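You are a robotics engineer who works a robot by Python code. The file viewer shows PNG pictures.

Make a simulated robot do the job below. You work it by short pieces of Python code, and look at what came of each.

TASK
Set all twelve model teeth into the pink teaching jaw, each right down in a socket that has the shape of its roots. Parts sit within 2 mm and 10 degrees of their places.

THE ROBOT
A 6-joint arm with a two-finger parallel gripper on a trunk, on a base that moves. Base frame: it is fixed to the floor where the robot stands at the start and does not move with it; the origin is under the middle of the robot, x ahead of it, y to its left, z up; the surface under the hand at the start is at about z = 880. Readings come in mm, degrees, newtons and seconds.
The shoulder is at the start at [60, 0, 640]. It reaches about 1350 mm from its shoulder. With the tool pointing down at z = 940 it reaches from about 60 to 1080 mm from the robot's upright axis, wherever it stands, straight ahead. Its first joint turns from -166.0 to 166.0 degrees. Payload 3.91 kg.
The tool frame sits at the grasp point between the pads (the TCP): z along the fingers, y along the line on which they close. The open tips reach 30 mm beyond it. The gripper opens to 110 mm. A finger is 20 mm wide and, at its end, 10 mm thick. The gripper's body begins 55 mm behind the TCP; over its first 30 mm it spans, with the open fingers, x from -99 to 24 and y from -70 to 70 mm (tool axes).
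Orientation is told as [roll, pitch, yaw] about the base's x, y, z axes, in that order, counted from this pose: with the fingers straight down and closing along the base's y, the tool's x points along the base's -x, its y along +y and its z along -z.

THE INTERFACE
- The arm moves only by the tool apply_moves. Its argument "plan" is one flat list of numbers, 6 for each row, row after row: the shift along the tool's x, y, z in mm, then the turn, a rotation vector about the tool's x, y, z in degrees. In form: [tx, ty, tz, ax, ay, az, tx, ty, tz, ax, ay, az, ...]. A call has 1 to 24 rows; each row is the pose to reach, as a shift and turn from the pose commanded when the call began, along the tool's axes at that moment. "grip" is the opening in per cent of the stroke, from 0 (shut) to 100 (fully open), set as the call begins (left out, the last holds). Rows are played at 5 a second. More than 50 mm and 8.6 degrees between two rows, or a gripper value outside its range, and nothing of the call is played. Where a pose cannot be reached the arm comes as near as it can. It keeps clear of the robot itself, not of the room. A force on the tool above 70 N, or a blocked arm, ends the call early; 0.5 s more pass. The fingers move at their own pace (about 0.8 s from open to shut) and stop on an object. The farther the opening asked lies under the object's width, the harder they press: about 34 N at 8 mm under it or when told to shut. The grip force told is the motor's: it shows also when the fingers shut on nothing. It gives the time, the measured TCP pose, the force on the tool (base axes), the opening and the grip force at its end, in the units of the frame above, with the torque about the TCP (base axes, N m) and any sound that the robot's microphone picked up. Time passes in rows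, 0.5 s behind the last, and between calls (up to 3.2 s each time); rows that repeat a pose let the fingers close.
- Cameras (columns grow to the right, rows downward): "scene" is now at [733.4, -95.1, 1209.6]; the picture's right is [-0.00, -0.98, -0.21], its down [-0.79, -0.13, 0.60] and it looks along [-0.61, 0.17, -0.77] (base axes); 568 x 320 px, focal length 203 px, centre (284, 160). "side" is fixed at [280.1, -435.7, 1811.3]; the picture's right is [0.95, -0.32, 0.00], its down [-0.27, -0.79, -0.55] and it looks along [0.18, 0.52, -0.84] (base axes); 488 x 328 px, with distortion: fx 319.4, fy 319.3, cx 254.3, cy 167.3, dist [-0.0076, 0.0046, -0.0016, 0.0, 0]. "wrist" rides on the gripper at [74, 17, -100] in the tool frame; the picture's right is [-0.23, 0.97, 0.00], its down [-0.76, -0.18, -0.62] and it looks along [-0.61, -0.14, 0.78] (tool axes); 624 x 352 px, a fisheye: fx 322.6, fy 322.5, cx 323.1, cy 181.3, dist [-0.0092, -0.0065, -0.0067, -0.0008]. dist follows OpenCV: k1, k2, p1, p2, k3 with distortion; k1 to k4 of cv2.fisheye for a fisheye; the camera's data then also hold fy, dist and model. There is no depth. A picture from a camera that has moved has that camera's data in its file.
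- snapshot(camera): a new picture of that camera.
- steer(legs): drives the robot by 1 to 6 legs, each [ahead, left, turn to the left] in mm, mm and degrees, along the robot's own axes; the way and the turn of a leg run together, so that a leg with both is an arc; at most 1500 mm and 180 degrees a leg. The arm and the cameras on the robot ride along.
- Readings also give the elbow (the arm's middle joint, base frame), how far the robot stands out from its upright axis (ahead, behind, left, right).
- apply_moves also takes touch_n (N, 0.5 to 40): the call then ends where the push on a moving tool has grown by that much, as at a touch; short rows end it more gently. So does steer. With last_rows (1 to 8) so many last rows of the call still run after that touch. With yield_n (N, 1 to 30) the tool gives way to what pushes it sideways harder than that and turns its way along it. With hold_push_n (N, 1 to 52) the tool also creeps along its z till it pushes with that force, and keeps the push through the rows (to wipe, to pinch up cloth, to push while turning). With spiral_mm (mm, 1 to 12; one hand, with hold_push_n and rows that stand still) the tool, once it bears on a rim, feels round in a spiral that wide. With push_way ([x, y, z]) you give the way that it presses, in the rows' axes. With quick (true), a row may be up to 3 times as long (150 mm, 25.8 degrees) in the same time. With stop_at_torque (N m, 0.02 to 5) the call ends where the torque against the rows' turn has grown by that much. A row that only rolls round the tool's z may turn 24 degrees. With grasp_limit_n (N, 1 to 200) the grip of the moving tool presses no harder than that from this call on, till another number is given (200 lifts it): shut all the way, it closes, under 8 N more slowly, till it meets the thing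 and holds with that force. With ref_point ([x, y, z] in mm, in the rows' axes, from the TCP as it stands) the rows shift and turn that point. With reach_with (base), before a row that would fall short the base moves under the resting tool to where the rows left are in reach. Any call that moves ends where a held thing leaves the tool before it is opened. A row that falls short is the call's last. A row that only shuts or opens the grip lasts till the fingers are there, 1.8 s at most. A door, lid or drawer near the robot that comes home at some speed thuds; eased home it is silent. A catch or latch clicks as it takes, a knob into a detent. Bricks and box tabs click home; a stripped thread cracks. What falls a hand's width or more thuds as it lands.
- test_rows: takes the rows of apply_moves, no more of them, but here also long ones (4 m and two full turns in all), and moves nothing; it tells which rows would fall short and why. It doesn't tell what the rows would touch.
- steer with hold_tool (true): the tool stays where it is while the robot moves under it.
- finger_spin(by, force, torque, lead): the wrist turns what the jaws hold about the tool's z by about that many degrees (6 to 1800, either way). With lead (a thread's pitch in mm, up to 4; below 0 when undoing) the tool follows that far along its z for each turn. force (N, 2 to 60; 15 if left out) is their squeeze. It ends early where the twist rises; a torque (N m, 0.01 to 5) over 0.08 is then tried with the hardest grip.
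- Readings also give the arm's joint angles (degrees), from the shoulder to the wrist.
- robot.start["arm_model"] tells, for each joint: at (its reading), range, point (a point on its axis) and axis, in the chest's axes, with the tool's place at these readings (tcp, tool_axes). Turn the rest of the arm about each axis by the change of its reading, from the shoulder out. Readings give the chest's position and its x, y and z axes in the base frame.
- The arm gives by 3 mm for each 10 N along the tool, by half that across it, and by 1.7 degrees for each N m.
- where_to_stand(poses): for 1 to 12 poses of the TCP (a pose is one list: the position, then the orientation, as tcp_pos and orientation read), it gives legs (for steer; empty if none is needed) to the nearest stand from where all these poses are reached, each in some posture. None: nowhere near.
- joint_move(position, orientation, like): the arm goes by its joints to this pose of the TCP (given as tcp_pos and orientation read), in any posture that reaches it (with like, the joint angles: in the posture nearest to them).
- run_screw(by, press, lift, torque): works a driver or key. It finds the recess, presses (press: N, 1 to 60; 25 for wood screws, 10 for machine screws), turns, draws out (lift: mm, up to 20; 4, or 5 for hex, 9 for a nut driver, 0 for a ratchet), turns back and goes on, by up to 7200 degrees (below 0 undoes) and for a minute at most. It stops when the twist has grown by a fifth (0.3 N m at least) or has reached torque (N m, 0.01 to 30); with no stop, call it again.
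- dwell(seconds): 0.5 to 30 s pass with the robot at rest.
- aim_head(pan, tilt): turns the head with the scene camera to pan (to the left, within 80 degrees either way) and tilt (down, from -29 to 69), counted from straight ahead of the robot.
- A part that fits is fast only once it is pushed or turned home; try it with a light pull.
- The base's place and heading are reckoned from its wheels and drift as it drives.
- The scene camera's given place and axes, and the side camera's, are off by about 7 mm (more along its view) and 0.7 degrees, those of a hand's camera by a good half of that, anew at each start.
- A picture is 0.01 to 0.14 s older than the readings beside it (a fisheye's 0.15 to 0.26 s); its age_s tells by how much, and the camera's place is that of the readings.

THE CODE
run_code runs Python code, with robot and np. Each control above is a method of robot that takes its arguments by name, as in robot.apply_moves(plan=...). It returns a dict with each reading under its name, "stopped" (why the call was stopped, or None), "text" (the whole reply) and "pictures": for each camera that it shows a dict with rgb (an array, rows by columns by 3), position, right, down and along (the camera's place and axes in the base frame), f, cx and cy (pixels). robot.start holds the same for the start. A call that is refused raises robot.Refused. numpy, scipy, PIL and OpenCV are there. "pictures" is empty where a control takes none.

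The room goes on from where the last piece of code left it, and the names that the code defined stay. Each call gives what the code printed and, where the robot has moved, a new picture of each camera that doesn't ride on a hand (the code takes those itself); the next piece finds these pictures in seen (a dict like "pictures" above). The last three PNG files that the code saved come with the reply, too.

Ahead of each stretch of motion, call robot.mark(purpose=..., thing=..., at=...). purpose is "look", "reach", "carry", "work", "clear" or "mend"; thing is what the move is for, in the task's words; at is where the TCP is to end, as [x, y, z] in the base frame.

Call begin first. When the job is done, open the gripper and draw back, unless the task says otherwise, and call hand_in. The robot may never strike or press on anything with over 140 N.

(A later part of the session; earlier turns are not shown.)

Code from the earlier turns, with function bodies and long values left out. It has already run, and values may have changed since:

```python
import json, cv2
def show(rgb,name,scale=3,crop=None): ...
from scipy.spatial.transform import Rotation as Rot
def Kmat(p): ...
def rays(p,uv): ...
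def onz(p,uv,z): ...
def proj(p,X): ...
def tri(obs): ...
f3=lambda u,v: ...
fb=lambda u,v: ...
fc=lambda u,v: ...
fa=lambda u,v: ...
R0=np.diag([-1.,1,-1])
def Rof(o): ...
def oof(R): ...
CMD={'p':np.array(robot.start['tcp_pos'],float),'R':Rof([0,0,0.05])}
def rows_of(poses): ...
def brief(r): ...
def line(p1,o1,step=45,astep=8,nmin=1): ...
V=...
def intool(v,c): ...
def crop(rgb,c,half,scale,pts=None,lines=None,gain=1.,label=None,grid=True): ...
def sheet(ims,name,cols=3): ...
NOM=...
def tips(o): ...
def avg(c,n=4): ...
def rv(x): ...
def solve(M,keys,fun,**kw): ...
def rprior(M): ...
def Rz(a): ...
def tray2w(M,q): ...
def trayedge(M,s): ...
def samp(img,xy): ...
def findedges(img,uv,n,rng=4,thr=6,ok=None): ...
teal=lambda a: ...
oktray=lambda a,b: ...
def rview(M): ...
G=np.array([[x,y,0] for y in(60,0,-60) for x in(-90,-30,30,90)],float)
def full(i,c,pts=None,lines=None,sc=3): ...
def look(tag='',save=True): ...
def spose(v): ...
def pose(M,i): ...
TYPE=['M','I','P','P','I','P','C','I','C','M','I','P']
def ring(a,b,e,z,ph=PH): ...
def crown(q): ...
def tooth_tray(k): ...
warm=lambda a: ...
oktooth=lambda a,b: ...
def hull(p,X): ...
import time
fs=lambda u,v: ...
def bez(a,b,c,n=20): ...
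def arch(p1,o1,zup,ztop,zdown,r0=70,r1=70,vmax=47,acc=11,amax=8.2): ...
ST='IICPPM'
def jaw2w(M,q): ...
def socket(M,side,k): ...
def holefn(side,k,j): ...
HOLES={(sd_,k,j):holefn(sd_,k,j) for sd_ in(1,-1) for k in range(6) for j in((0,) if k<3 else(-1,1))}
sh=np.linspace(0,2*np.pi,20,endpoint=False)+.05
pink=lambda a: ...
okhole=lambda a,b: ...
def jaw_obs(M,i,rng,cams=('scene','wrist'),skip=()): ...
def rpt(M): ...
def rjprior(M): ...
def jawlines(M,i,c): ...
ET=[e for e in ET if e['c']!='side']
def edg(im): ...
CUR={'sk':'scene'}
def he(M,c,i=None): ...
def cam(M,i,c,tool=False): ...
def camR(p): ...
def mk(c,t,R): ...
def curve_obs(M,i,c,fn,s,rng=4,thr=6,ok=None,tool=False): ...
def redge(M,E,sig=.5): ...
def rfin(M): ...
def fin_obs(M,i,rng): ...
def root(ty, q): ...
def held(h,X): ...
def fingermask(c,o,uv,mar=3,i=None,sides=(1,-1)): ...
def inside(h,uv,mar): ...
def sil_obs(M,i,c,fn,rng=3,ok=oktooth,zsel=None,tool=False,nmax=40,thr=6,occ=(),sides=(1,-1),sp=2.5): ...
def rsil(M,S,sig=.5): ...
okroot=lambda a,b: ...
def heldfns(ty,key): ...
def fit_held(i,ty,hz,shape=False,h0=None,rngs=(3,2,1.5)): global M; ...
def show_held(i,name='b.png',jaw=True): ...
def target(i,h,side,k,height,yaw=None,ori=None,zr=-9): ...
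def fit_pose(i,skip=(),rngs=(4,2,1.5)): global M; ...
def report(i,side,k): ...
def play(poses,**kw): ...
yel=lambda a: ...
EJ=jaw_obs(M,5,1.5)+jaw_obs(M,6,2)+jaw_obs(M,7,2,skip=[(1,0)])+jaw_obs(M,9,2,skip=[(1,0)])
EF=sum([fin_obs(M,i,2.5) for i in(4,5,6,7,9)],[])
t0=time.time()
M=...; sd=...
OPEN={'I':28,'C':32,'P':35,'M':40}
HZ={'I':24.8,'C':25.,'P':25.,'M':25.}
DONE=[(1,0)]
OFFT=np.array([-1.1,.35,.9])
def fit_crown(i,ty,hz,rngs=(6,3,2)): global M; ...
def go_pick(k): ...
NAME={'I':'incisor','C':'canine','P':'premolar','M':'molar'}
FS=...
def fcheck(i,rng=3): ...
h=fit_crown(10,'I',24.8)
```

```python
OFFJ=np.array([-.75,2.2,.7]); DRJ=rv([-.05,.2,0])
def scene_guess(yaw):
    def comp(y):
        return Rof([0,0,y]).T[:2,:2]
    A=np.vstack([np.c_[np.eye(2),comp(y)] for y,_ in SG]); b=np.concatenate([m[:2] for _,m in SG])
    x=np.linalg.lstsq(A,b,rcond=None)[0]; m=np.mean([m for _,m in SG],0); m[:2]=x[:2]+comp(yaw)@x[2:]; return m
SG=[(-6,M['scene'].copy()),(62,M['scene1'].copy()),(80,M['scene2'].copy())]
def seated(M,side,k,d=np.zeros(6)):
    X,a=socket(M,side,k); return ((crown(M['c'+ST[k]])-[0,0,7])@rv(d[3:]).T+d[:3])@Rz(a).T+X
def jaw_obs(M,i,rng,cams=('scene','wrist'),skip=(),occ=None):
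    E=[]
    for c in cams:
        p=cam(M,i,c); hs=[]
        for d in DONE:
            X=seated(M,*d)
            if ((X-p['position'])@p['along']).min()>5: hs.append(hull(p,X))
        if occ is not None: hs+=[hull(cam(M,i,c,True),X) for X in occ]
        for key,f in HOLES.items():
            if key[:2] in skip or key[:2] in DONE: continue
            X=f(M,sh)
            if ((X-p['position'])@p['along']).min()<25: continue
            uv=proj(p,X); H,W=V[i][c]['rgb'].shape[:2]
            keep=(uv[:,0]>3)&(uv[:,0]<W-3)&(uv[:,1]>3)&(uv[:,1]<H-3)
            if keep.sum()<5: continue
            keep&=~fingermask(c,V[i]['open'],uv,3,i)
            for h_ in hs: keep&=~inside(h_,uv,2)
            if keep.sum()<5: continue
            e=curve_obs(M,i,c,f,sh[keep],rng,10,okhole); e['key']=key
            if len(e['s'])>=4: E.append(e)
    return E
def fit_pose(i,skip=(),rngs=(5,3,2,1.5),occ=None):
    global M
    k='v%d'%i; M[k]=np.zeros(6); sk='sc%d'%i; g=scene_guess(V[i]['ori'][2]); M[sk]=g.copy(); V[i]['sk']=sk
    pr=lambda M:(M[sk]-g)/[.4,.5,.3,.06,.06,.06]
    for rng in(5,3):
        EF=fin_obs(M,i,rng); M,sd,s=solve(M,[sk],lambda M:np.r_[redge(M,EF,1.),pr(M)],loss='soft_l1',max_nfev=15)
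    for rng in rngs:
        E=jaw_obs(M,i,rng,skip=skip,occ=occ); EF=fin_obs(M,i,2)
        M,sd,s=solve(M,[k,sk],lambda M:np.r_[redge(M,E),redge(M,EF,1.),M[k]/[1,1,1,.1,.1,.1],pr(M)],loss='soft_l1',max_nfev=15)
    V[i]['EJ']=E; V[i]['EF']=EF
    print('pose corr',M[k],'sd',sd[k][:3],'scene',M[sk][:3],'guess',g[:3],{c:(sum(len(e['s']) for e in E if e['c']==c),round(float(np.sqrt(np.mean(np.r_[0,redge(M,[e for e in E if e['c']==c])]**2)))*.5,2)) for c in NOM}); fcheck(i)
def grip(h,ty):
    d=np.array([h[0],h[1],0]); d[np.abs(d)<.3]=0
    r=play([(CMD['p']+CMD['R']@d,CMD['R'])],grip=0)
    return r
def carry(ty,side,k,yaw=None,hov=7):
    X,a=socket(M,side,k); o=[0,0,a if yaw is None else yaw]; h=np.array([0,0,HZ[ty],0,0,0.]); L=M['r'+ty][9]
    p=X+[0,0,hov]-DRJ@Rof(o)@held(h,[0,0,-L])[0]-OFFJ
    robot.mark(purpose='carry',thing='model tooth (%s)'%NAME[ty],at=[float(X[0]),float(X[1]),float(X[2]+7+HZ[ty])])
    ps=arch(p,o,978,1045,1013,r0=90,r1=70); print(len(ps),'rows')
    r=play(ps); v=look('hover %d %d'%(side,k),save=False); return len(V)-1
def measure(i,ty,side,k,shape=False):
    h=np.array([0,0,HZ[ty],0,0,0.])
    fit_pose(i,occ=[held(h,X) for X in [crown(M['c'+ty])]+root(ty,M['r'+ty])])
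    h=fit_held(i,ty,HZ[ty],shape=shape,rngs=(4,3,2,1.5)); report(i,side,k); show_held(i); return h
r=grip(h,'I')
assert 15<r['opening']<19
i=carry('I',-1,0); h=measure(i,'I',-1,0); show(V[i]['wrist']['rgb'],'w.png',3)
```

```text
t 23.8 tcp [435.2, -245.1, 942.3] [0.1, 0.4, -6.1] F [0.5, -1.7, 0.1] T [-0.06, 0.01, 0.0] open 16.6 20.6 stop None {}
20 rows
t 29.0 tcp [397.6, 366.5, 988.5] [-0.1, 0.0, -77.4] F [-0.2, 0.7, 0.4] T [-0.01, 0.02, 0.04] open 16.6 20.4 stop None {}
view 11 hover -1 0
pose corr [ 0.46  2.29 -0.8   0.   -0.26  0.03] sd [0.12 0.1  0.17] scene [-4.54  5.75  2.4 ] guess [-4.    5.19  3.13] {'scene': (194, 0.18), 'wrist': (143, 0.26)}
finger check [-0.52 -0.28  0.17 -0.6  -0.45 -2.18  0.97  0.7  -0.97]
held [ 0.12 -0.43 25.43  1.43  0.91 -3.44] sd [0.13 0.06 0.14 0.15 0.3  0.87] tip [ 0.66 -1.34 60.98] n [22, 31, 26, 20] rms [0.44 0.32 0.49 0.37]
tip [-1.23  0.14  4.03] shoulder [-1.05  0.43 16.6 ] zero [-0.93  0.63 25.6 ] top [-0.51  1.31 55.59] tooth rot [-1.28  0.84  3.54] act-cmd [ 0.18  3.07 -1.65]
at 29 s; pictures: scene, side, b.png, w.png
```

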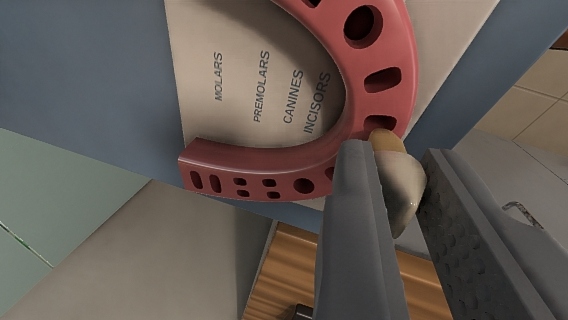

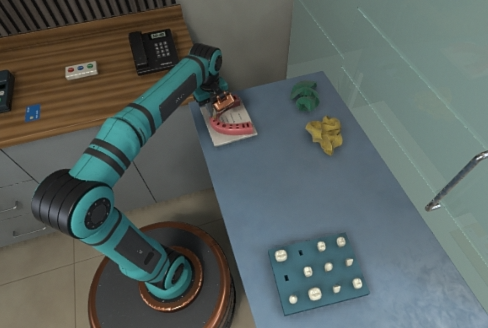

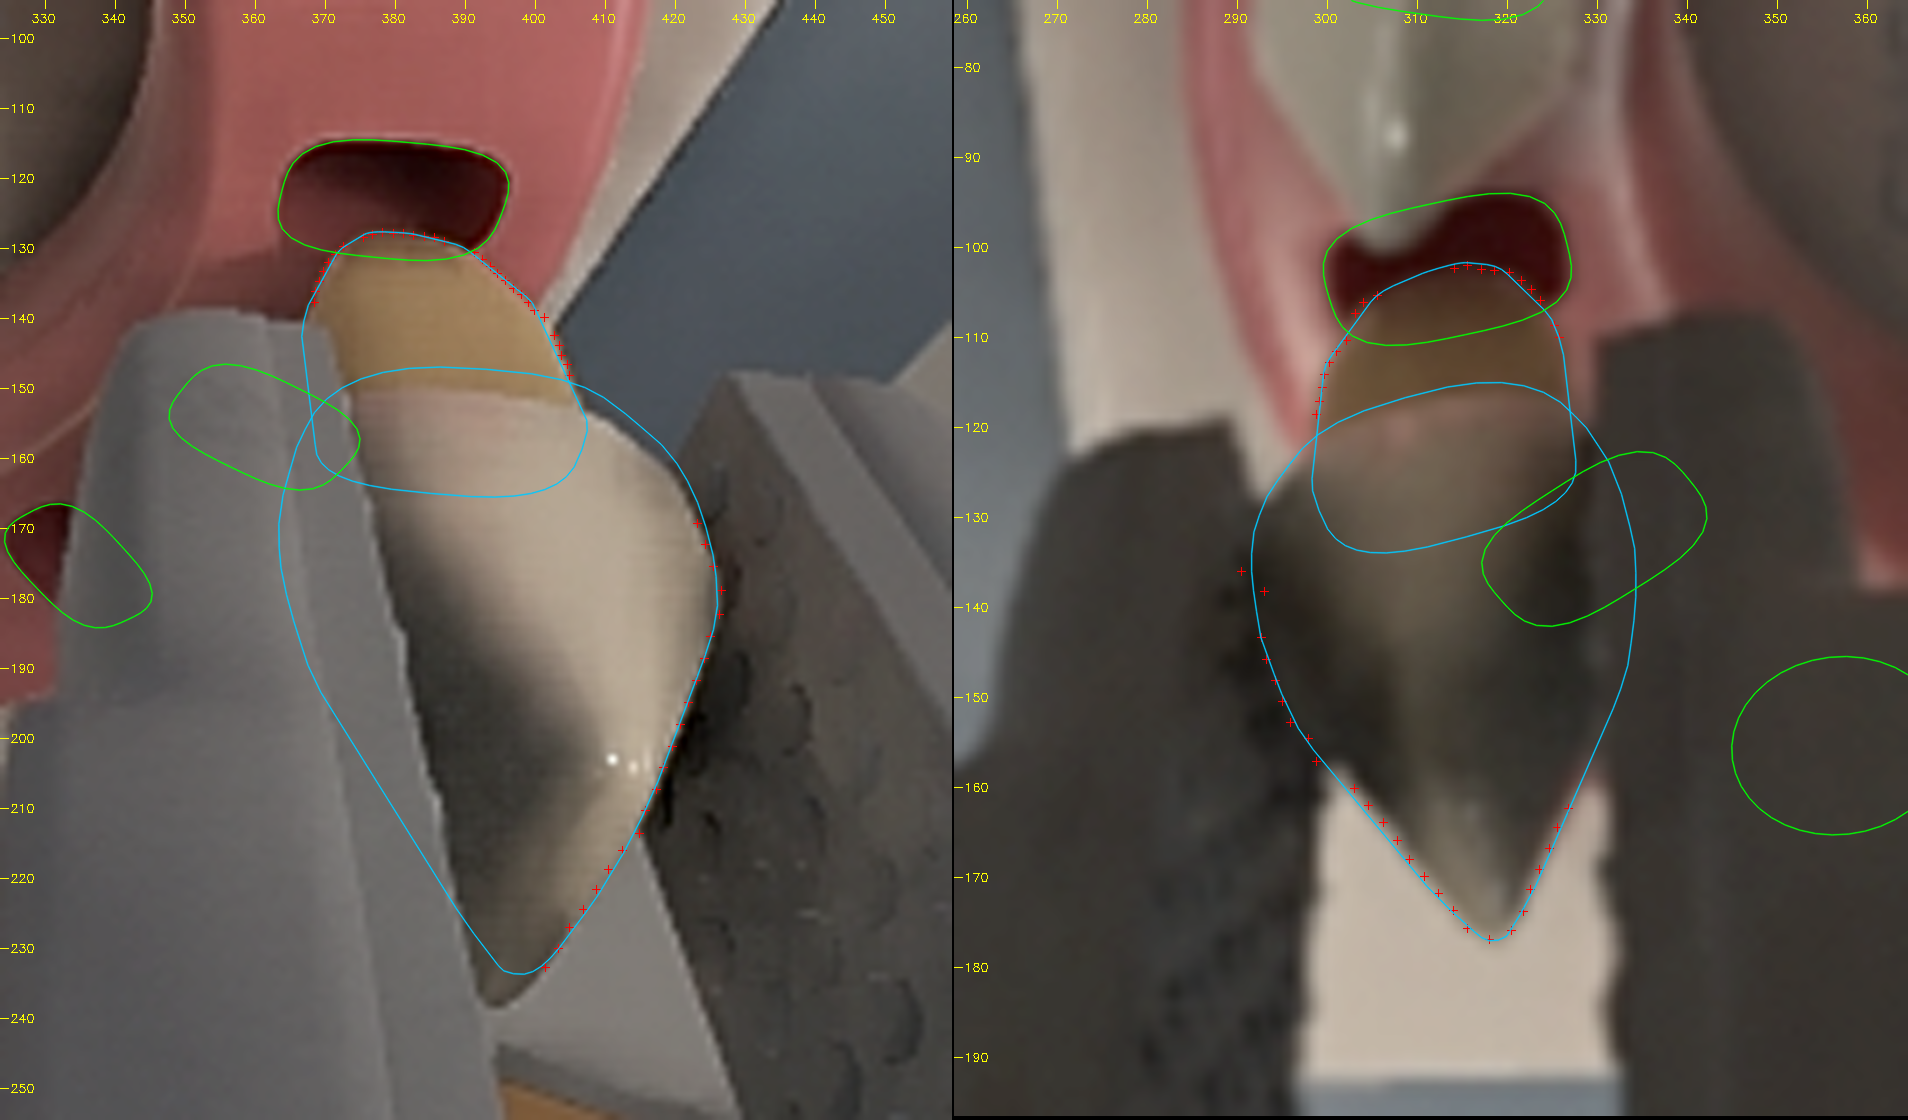

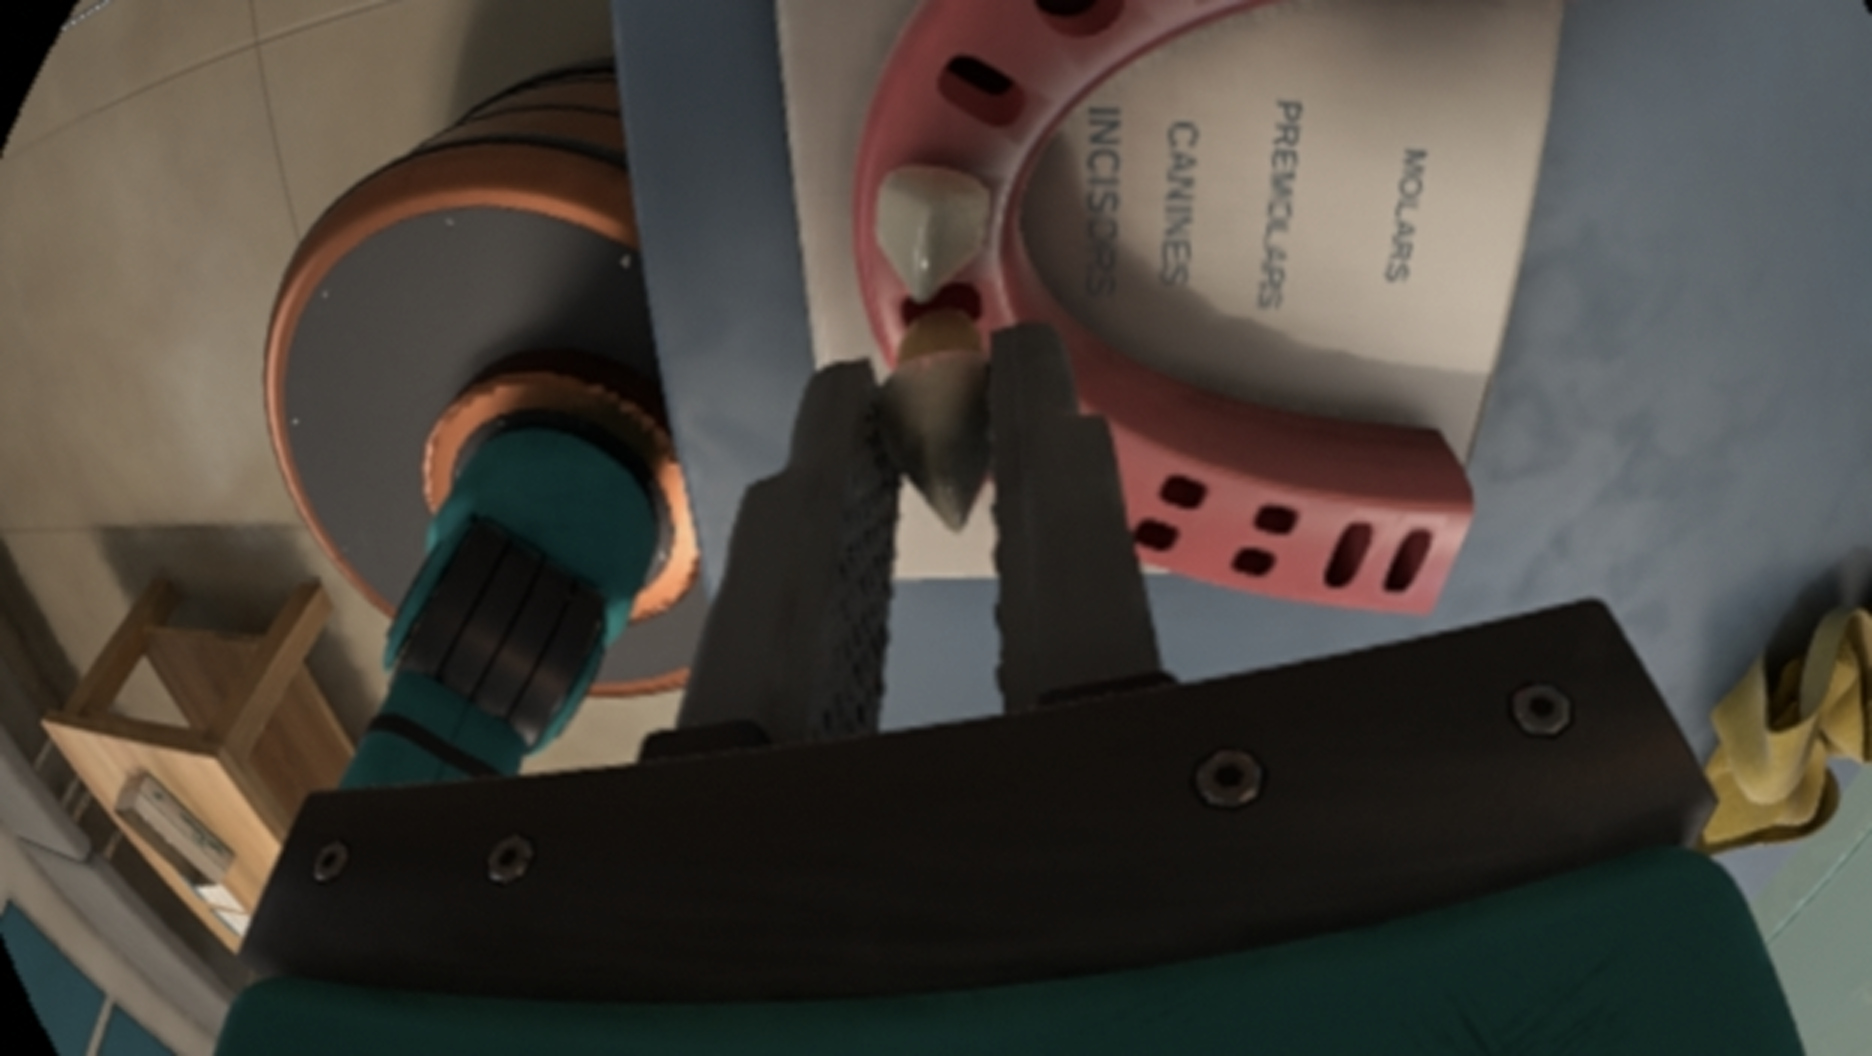

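```python
M['sb']=np.array([-1.,1.]); M['sa']=M['scene'].copy()
def smount(M,yaw):
    m=M['sa'].copy(); a=np.radians(yaw); b=M['sb']
    m[0]+=-(np.cos(a)*b[0]+np.sin(a)*b[1]); m[1]+=-np.sin(a)*b[0]+np.cos(a)*b[1]; return m
M,sd,s=solve(M,['sa','sb'],lambda M:np.concatenate([smount(M,y)-m for y,m in SG])); print(M['sa'],M['sb'])
def he(M,c,i=None):
    m=M['wrist'] if c=='wrist' else smount(M,V[i if i is not None else -1]['ori'][2])
    return NOM[c][0]+m[:3], rv(m[3:])@NOM[c][1]
def rprior(M): return np.r_[M['sa']/[7,7,7,.6,.6,.6],M['wrist']/[4,4,4,.4,.4,.4],(M['fin']-[10,30,0])/[1,.3,1]]
EJ0=EJ+V[11]['EJ']; FS=FS[:5]
for it in range(2):
    EF=sum([fin_obs(M,i,2.5) for i in(3,4,5,6,7,9,10,11)],[])
    for e in EF: e['sig']=.7
    M,sd,s=solve(M,['sa','sb','wrist','fin','tray','jaw','sock','hole']+['v%d'%i for i in(0,1,2,3,4,5,6,7,9,11)],lambda M:np.r_[rfin(M),rprior(M),rview(M),redge(M,ET+EJ0+EF),rjprior(M)],loss='soft_l1',max_nfev=8,x_scale='jac')
    print(np.std(redge(M,EJ0))*.5,np.std(redge(M,V[11]['EJ']))*.5,np.std(redge(M,ET))*.5,np.std(rfin(M))*.5,np.std(redge(M,EF))*.7)
for k in sd: print(k,M[k])
for i in(3,4,5,6,10,11): fcheck(i)
for i in(4,5,6,7,9,11): p,R=pose(M,i); print(i,'vis-cmd',p-V[i]['cmd'][0],oof(R)-oof(V[i]['cmd'][1]),'tcp-cmd',V[i]['tcp']-V[i]['cmd'][0])
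for i in(5,6,10,11):
    a=cv2.cvtColor(V[4]['wrist']['rgb'][190:345,90:580],cv2.COLOR_RGB2GRAY); print(i,cv2.phaseCorrelate(edg(V[4]['wrist']['rgb'][190:345,90:580]).astype(np.float32),edg(V[i]['wrist']['rgb'][190:345,90:580]).astype(np.float32)))
h=fit_held(11,'I',24.8,rngs=(4,3,2,1.5)); report(11,-1,0); show_held(11)
```

```text
[-4.74  4.38  3.13 -0.14 -0.31  0.08] [0.63 0.9 ]
0.21345499672151583 0.24804060733078248 0.2626769739129288 0.45049679486546435 0.4592651085847684
0.21262520894140335 0.24540923800670672 0.26365431632740116 0.4411786830559279 0.42020175601914905
sa [-4.63  4.56  3.36 -0.24 -0.22  0.06]
sb [0.88 0.69]
wrist [-3.4   3.6   0.9  -0.19  0.07 -0.13]
fin [ 9.74 30.05  0.76]
tray [ 524.6  -256.94  903.66   -6.07  239.61  179.3 ]
jaw [396.64 376.84 921.6    1.41]
sock [-0.   10.74 78.77  8.6  30.34 55.13 25.03 47.09 39.47 46.52 59.61 24.07 69.28 67.73 15.63 98.78 73.91  8.39]
hole [ 4.6   7.57  3.13 -0.    7.42  7.38  1.99  0.    5.12  3.77  3.06  6.21  4.36  9.74  3.18  8.18]
v0 [-0.2  -0.49 -1.61  0.03 -0.01  0.02]
v1 [ 0.08 -0.15 -0.32  0.02 -0.05 -0.02]
v2 [ 0.17  0.18  1.58 -0.02  0.01  0.04]
v3 [ 0.02  0.27  1.25 -0.03  0.01 -0.01]
v4 [-0.07  0.09 -0.21  0.02  0.01  0.  ]
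v5 [0.   0.31 0.3  0.09 0.05 0.  ]
v6 [-0.06 -0.23 -0.08 -0.01  0.01  0.02]
v7 [-0.14 -0.25  0.55 -0.25 -0.05 -0.  ]
v9 [-0.09 -0.38 -0.15  0.02 -0.01 -0.01]
v11 [ 0.35  1.37 -0.69  0.13 -0.1  -0.01]
finger check [-0.1   0.26 -0.2  -0.28 -0.21]
finger check [-0.25 -0.11 -0.34 -0.06 -0.16]
finger check [ 0.23 -0.07 -0.18  0.05  0.22]
finger check [ 0.21 -0.06  0.1   0.12  0.24]
finger check [-0.04  0.36  0.1  -0.32 -0.38]
finger check [-0.21  0.21  0.18 -0.13 -0.3 ]
4 vis-cmd [-1.18  0.39  1.04] [0.01 0.07 0.1 ] tcp-cmd [-2.44  1.19  0.7 ]
5 vis-cmd [-0.64  2.53  0.11] [0.02 0.2  0.02] tcp-cmd [-2.1  2.5 -1. ]
6 vis-cmd [-0.87  2.06  0.32] [-0.13  0.01 -0.22] tcp-cmd [-1.75  1.27  1.05]
7 vis-cmd [-0.99  1.85  1.93] [-0.16  0.33  0.21] tcp-cmd [-1.71  1.24  1.18]
9 vis-cmd [-0.48  1.79  0.87] [-0.03  0.13  0.19] tcp-cmd [-1.61  0.54  0.5 ]
11 vis-cmd [ 0.06  2.15 -1.55] [0.02 0.09 0.07] tcp-cmd [-0.5   2.19  0.22]
5 ((0.03476460673854831, 0.20348717598727717), 0.35768015394210817)
6 ((-0.06860626567072359, 0.29006131540623414), 0.4079644403457642)
10 ((0.03340441180031917, 0.06479010184220613), 0.40298005266189574)
11 ((0.04587516972358685, 0.1471064805317326), 0.328342297744751)
held [ 0.41 -0.23 25.55  1.63  0.9  -2.42] sd [0.13 0.06 0.14 0.16 0.29 0.82] tip [ 0.95 -1.25 61.11] n [21, 31, 25, 22] rms [0.4  0.37 0.47 0.42]
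tip [-1.11  0.08  4.02] shoulder [-0.9   0.44 16.58] zero [-0.75  0.69 25.58] top [-0.25  1.54 55.56] tooth rot [-1.6   0.99  2.44] act-cmd [ 0.06  2.15 -1.55]
at 29 s; pictures: b.png
```

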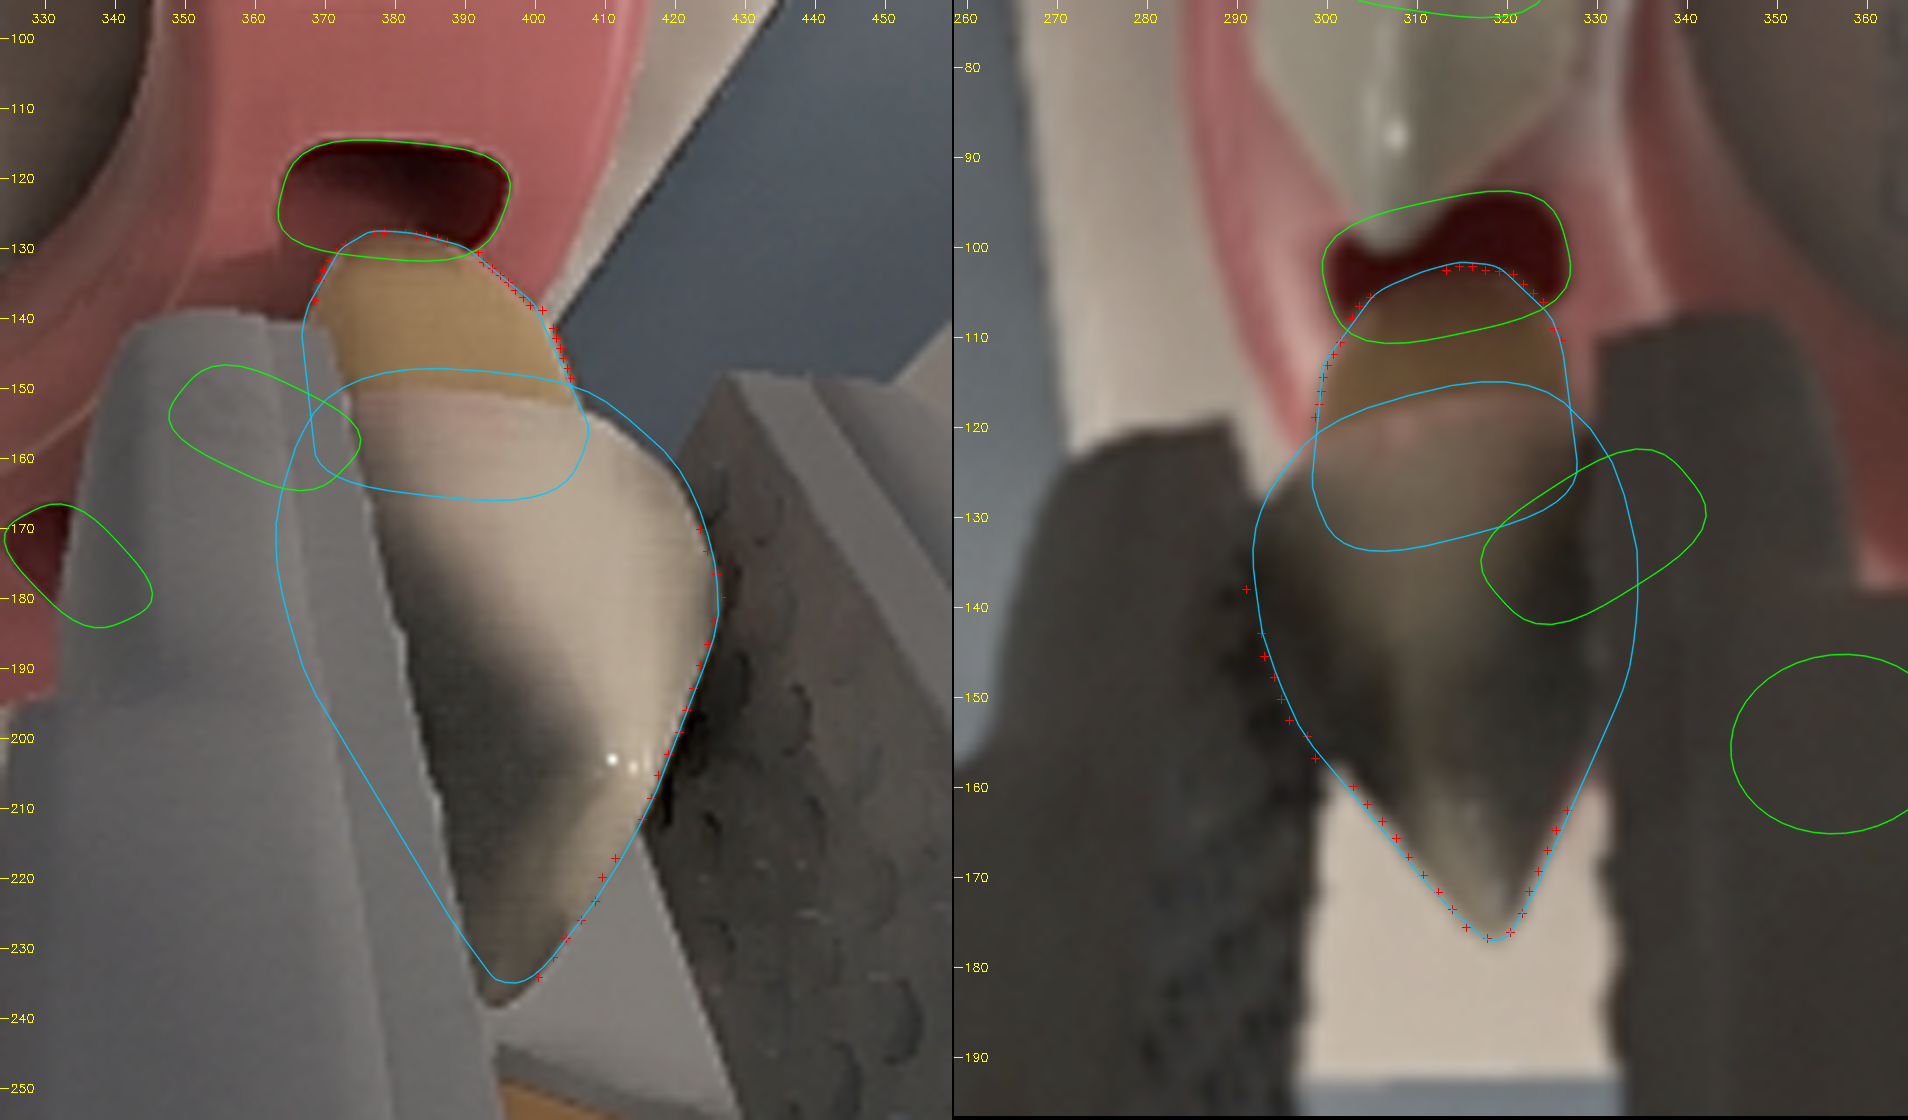

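```python
def fit_pose(i,skip=(),rngs=(5,3,2,1.5),occ=None,init=None):
    global M
    k='v%d'%i; M[k]=np.zeros(6) if init is None else init.copy()
    for rng in rngs:
        E=jaw_obs(M,i,rng,skip=skip,occ=occ)
        M,sd,s=solve(M,[k],lambda M:np.r_[redge(M,E),M[k]/[1,1,1,.12,.12,.12]],loss='soft_l1',max_nfev=15)
    V[i]['EJ']=E
    print('pose corr',M[k],'sd',sd[k][:3],{c:(sum(len(e['s']) for e in E if e['c']==c),round(float(np.sqrt(np.mean(np.r_[0,redge(M,[e for e in E if e['c']==c])]**2)))*.5,2)) for c in NOM}); fcheck(i)
def insert(i,h,side,k,w=(.7,.7,.3),touch=6):
    X,a=socket(M,side,k); p,R=pose(M,i)
    rot=Rot.from_matrix(Rz(a).T@R@rv(h[3:])@R0).as_rotvec(degrees=True)
    Rn=rv(Rz(a)@(-rot*np.array(w)))@CMD['R']; o=oof(Rn)
    pe,o=target(i,h,side,k,-7,ori=o,zr=-6); z0=CMD['p'][2]; ze=pe[2]; print('to',pe,o,'from',CMD['p'])
    zs=list(np.linspace(z0-2.5,ze+2,8))+[ze-.5,ze-2,ze-3.5,ze-5,ze-6.5]
    r=play([(np.array([pe[0],pe[1],z]),Rn) for z in zs],touch_n=touch)
    v=look('seat %d %d'%(side,k),save=False); j=len(V)-1; ty=V[i]['ty']
    fit_pose(j,skip=[(side,k)],occ=[held(h,crown(M['c'+ty]))],init=M['v%d'%i]*[1,1,0,0,0,0]); M['h%d'%j]=h; V[j]['ty']=ty; V[j]['S']=[]; report(j,side,k); show_held(j); return j
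j=insert(11,h,-1,0)
```

```text
to [396.78 363.7  955.71] [  1.13  -0.69 -78.14] from [398.1  364.31 988.28]
t 32.2 tcp [394.8, 366.3, 952.8] [1.2, -0.7, -78.1] F [-0.1, 0.7, 1.1] T [0.04, -0.02, -0.07] open 16.6 20.1 stop stopped in row 13: the force on the tool changed by as much as was asked; the commanded pose now lies on the row's line, as far along as the tool got {}
view 12 seat -1 0
pose corr [ 0.5   1.3  -0.06  0.    0.05  0.05] sd [0.05 0.04 0.07] {'scene': (185, 0.31), 'wrist': (96, 0.32)}
finger check [-0.32  0.45  0.32 -0.1  -0.16]
tip [  0.21  -0.88 -29.09] shoulder [  0.24  -0.78 -16.52] zero [ 0.26 -0.71 -7.52] top [ 0.33 -0.48 22.48] tooth rot [-0.44  0.14  1.81] act-cmd [-0.68  1.84  1.35]
at 32 s; pictures: scene, side, b.png
```

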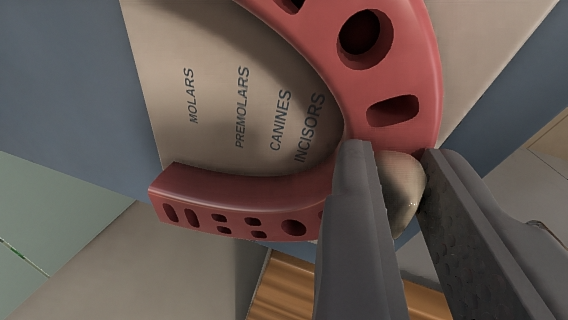

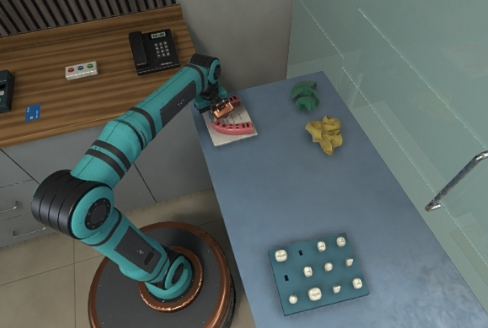

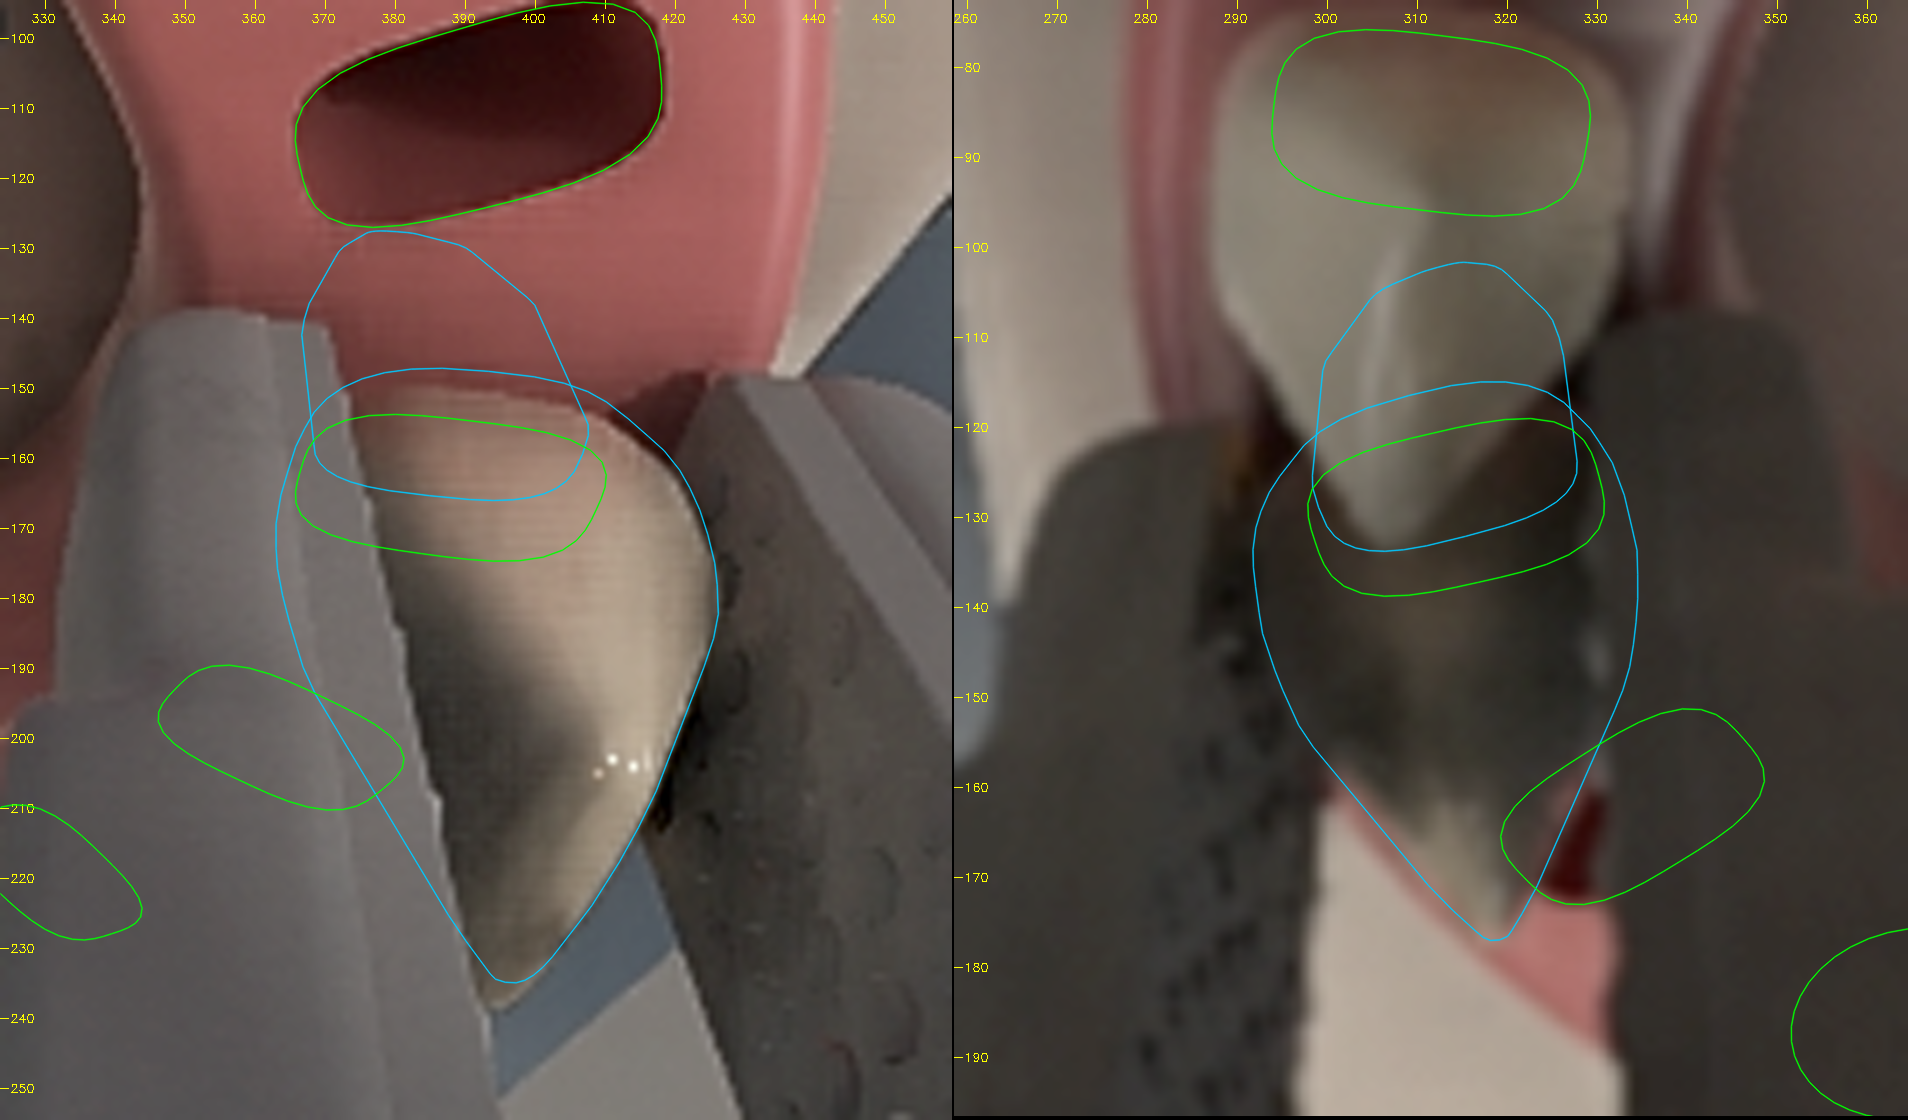

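```python
def release(side,k,g,j):
    ty=ST[k]; robot.mark(purpose='clear',thing='model tooth (%s)'%NAME[ty],at=[float(x) for x in CMD['p']])
    r=play([(CMD['p'],CMD['R'])],grip=g); v=look('released %d %d'%(side,k),save=False); n=len(V)-1; DONE.append((side,k))
    sheet([crop(V[q][c]['rgb'],cen,(60,60),4,gain=1.3) for c,cen in[('scene',(392,190)),('wrist',(312,145))] for q in(j,n)],'c.png',4)
    return n
OFFT=np.array([-1.1,.35,1.7])
release(-1,0,28,j)
h=go_pick(7)
```

```text
t 32.8 tcp [394.3, 365.7, 952.4] [1.2, -0.9, -78.1] F [0.1, -0.3, 0.6] T [-0.01, 0.0, 0.01] open 30.5 0.1 stop None {'mean force': [0.25, 0.46, -0.1]}
view 13 released -1 0
21 rows
t 37.7 tcp [613.5, -265.9, 941.9] [-0.1, 0.3, -6.1] F [-0.2, -0.5, 0.4] T [0.01, 0.01, 0.02] open 30.5 0.1 stop None {}
view 14 at tooth 7
scene pose - cmd [-1.31  0.01  1.32] [-0.16  0.16 -6.13]
finger check [-0.62  0.57  0.39 -0.45 -0.14]
crown [-0.15 -0.48 25.25  0.23  0.02 -2.1 ] rms [0.41 0.4 ] [49, 44]
at 38 s; pictures: scene, side, c.png, a.png
```

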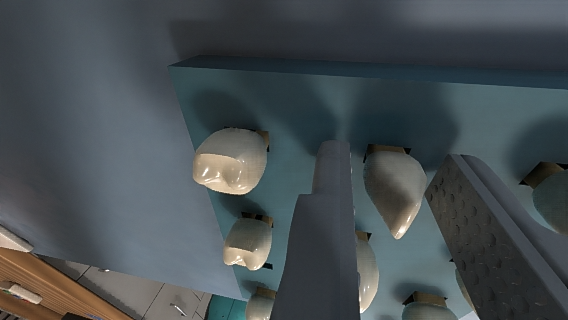

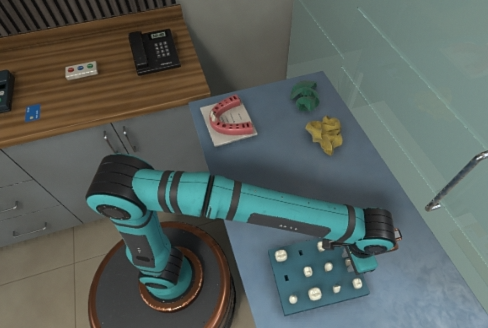

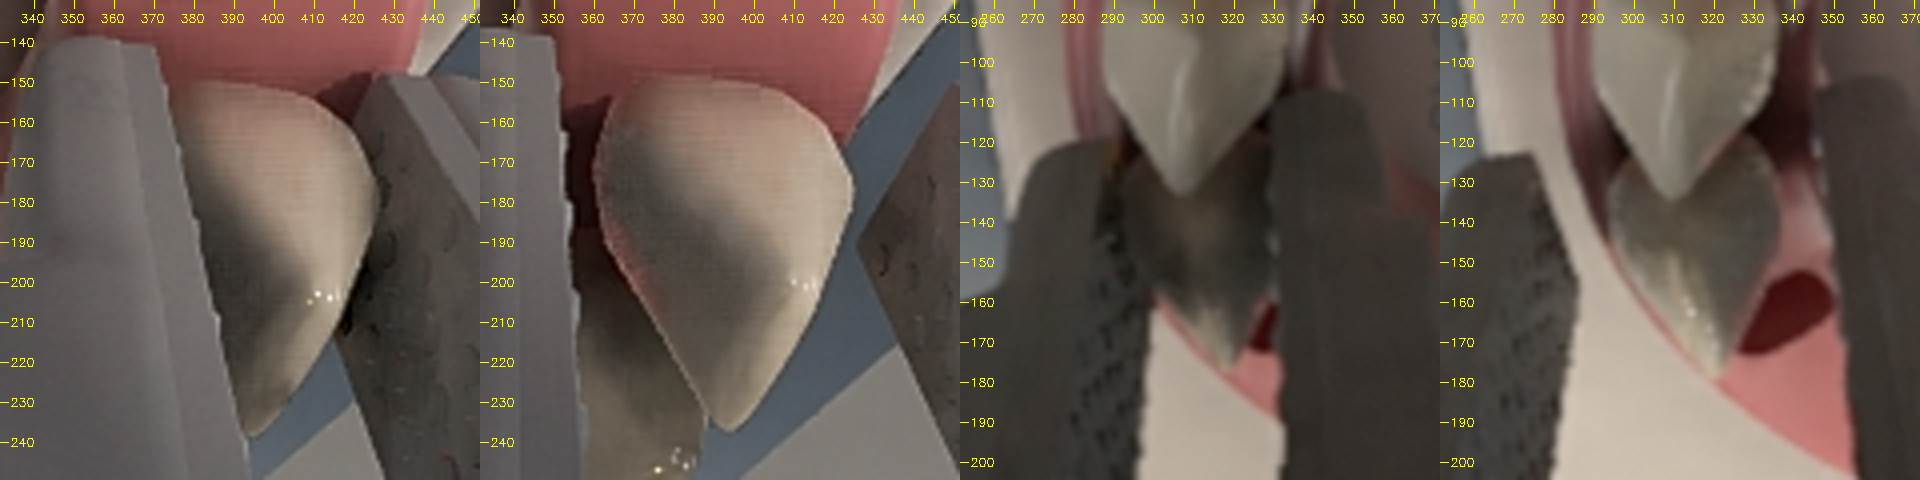

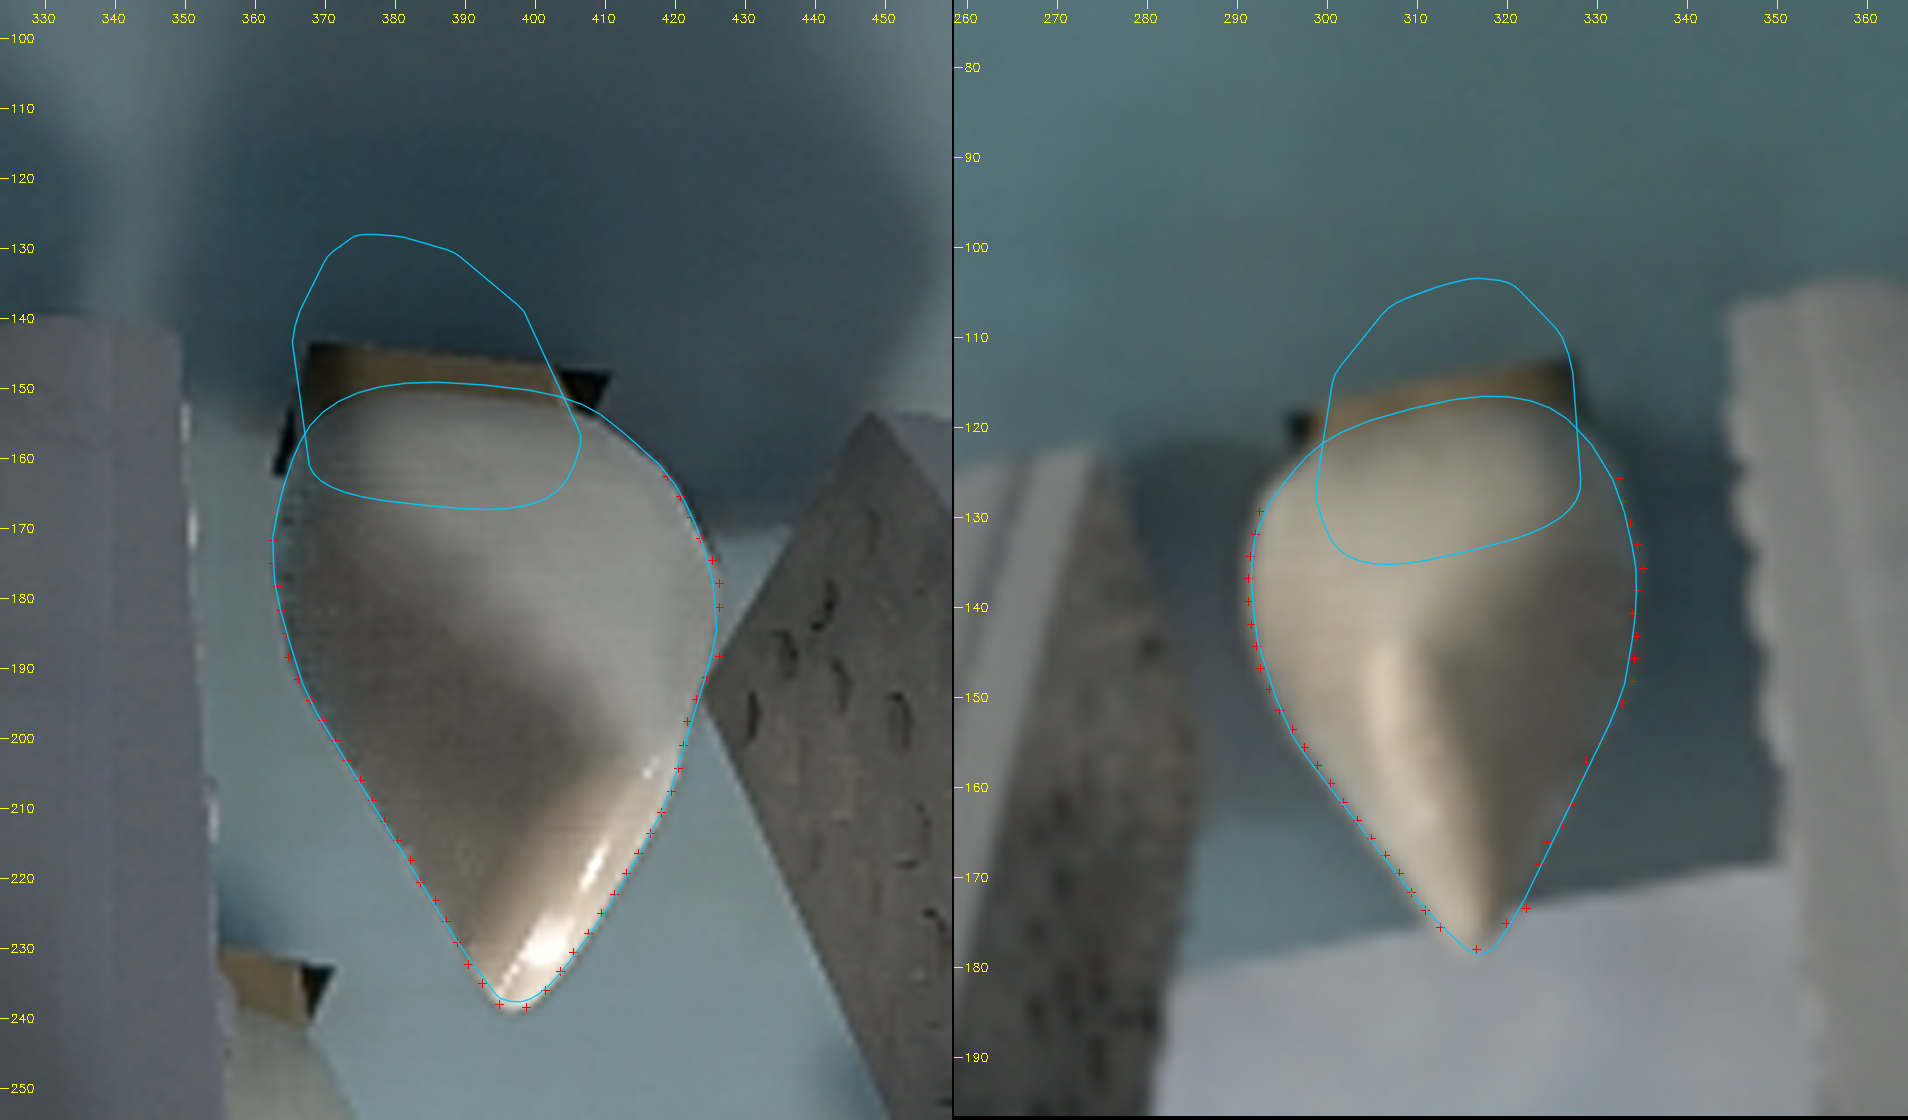

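```python
r=grip(h,'I'); assert 15<r['opening']<19
OFFJ=np.array([-.6,2.1,0.])
i=carry('I',1,1,hov=6); h=measure(i,'I',1,1); show(V[i]['wrist']['rgb'],'w.png',2)
```

```text
t 38.9 tcp [613.4, -265.4, 942.3] [-0.1, -0.1, -6.3] F [-0.3, -0.4, 1.1] T [0.02, 0.03, 0.02] open 16.4 20.7 stop None {}
22 rows
t 44.4 tcp [405.2, 405.7, 990.7] [0.0, -0.2, 56.4] F [-0.8, 0.1, -0.9] T [0.02, 0.01, 0.01] open 16.4 19.8 stop None {}
view 15 hover 1 1
pose corr [-0.23  0.03  0.95  0.41  0.16  0.07] sd [0.15 0.1  0.13] {'scene': (112, 0.43), 'wrist': (183, 0.41)}
finger check [ 0.17  0.69  1.01 -0.66 -1.37]
held [-0.59 -0.01 25.93  3.39  1.55 -1.42] sd [0.17 0.07 0.13 0.17 0.34 1.05] tip [ 0.35 -2.13 61.42] n [21, 34, 22, 24] rms [0.51 0.65 0.32 0.44]
tip [ 0.14 -2.86  7.48] shoulder [ 0.38 -2.18 20.03] zero [ 0.55 -1.7  29.02] top [ 1.12 -0.09 58.97] tooth rot [-3.07  1.13  1.28] act-cmd [0.11 1.48 2.54]
at 44 s; pictures: scene, side, b.png, w.png
```

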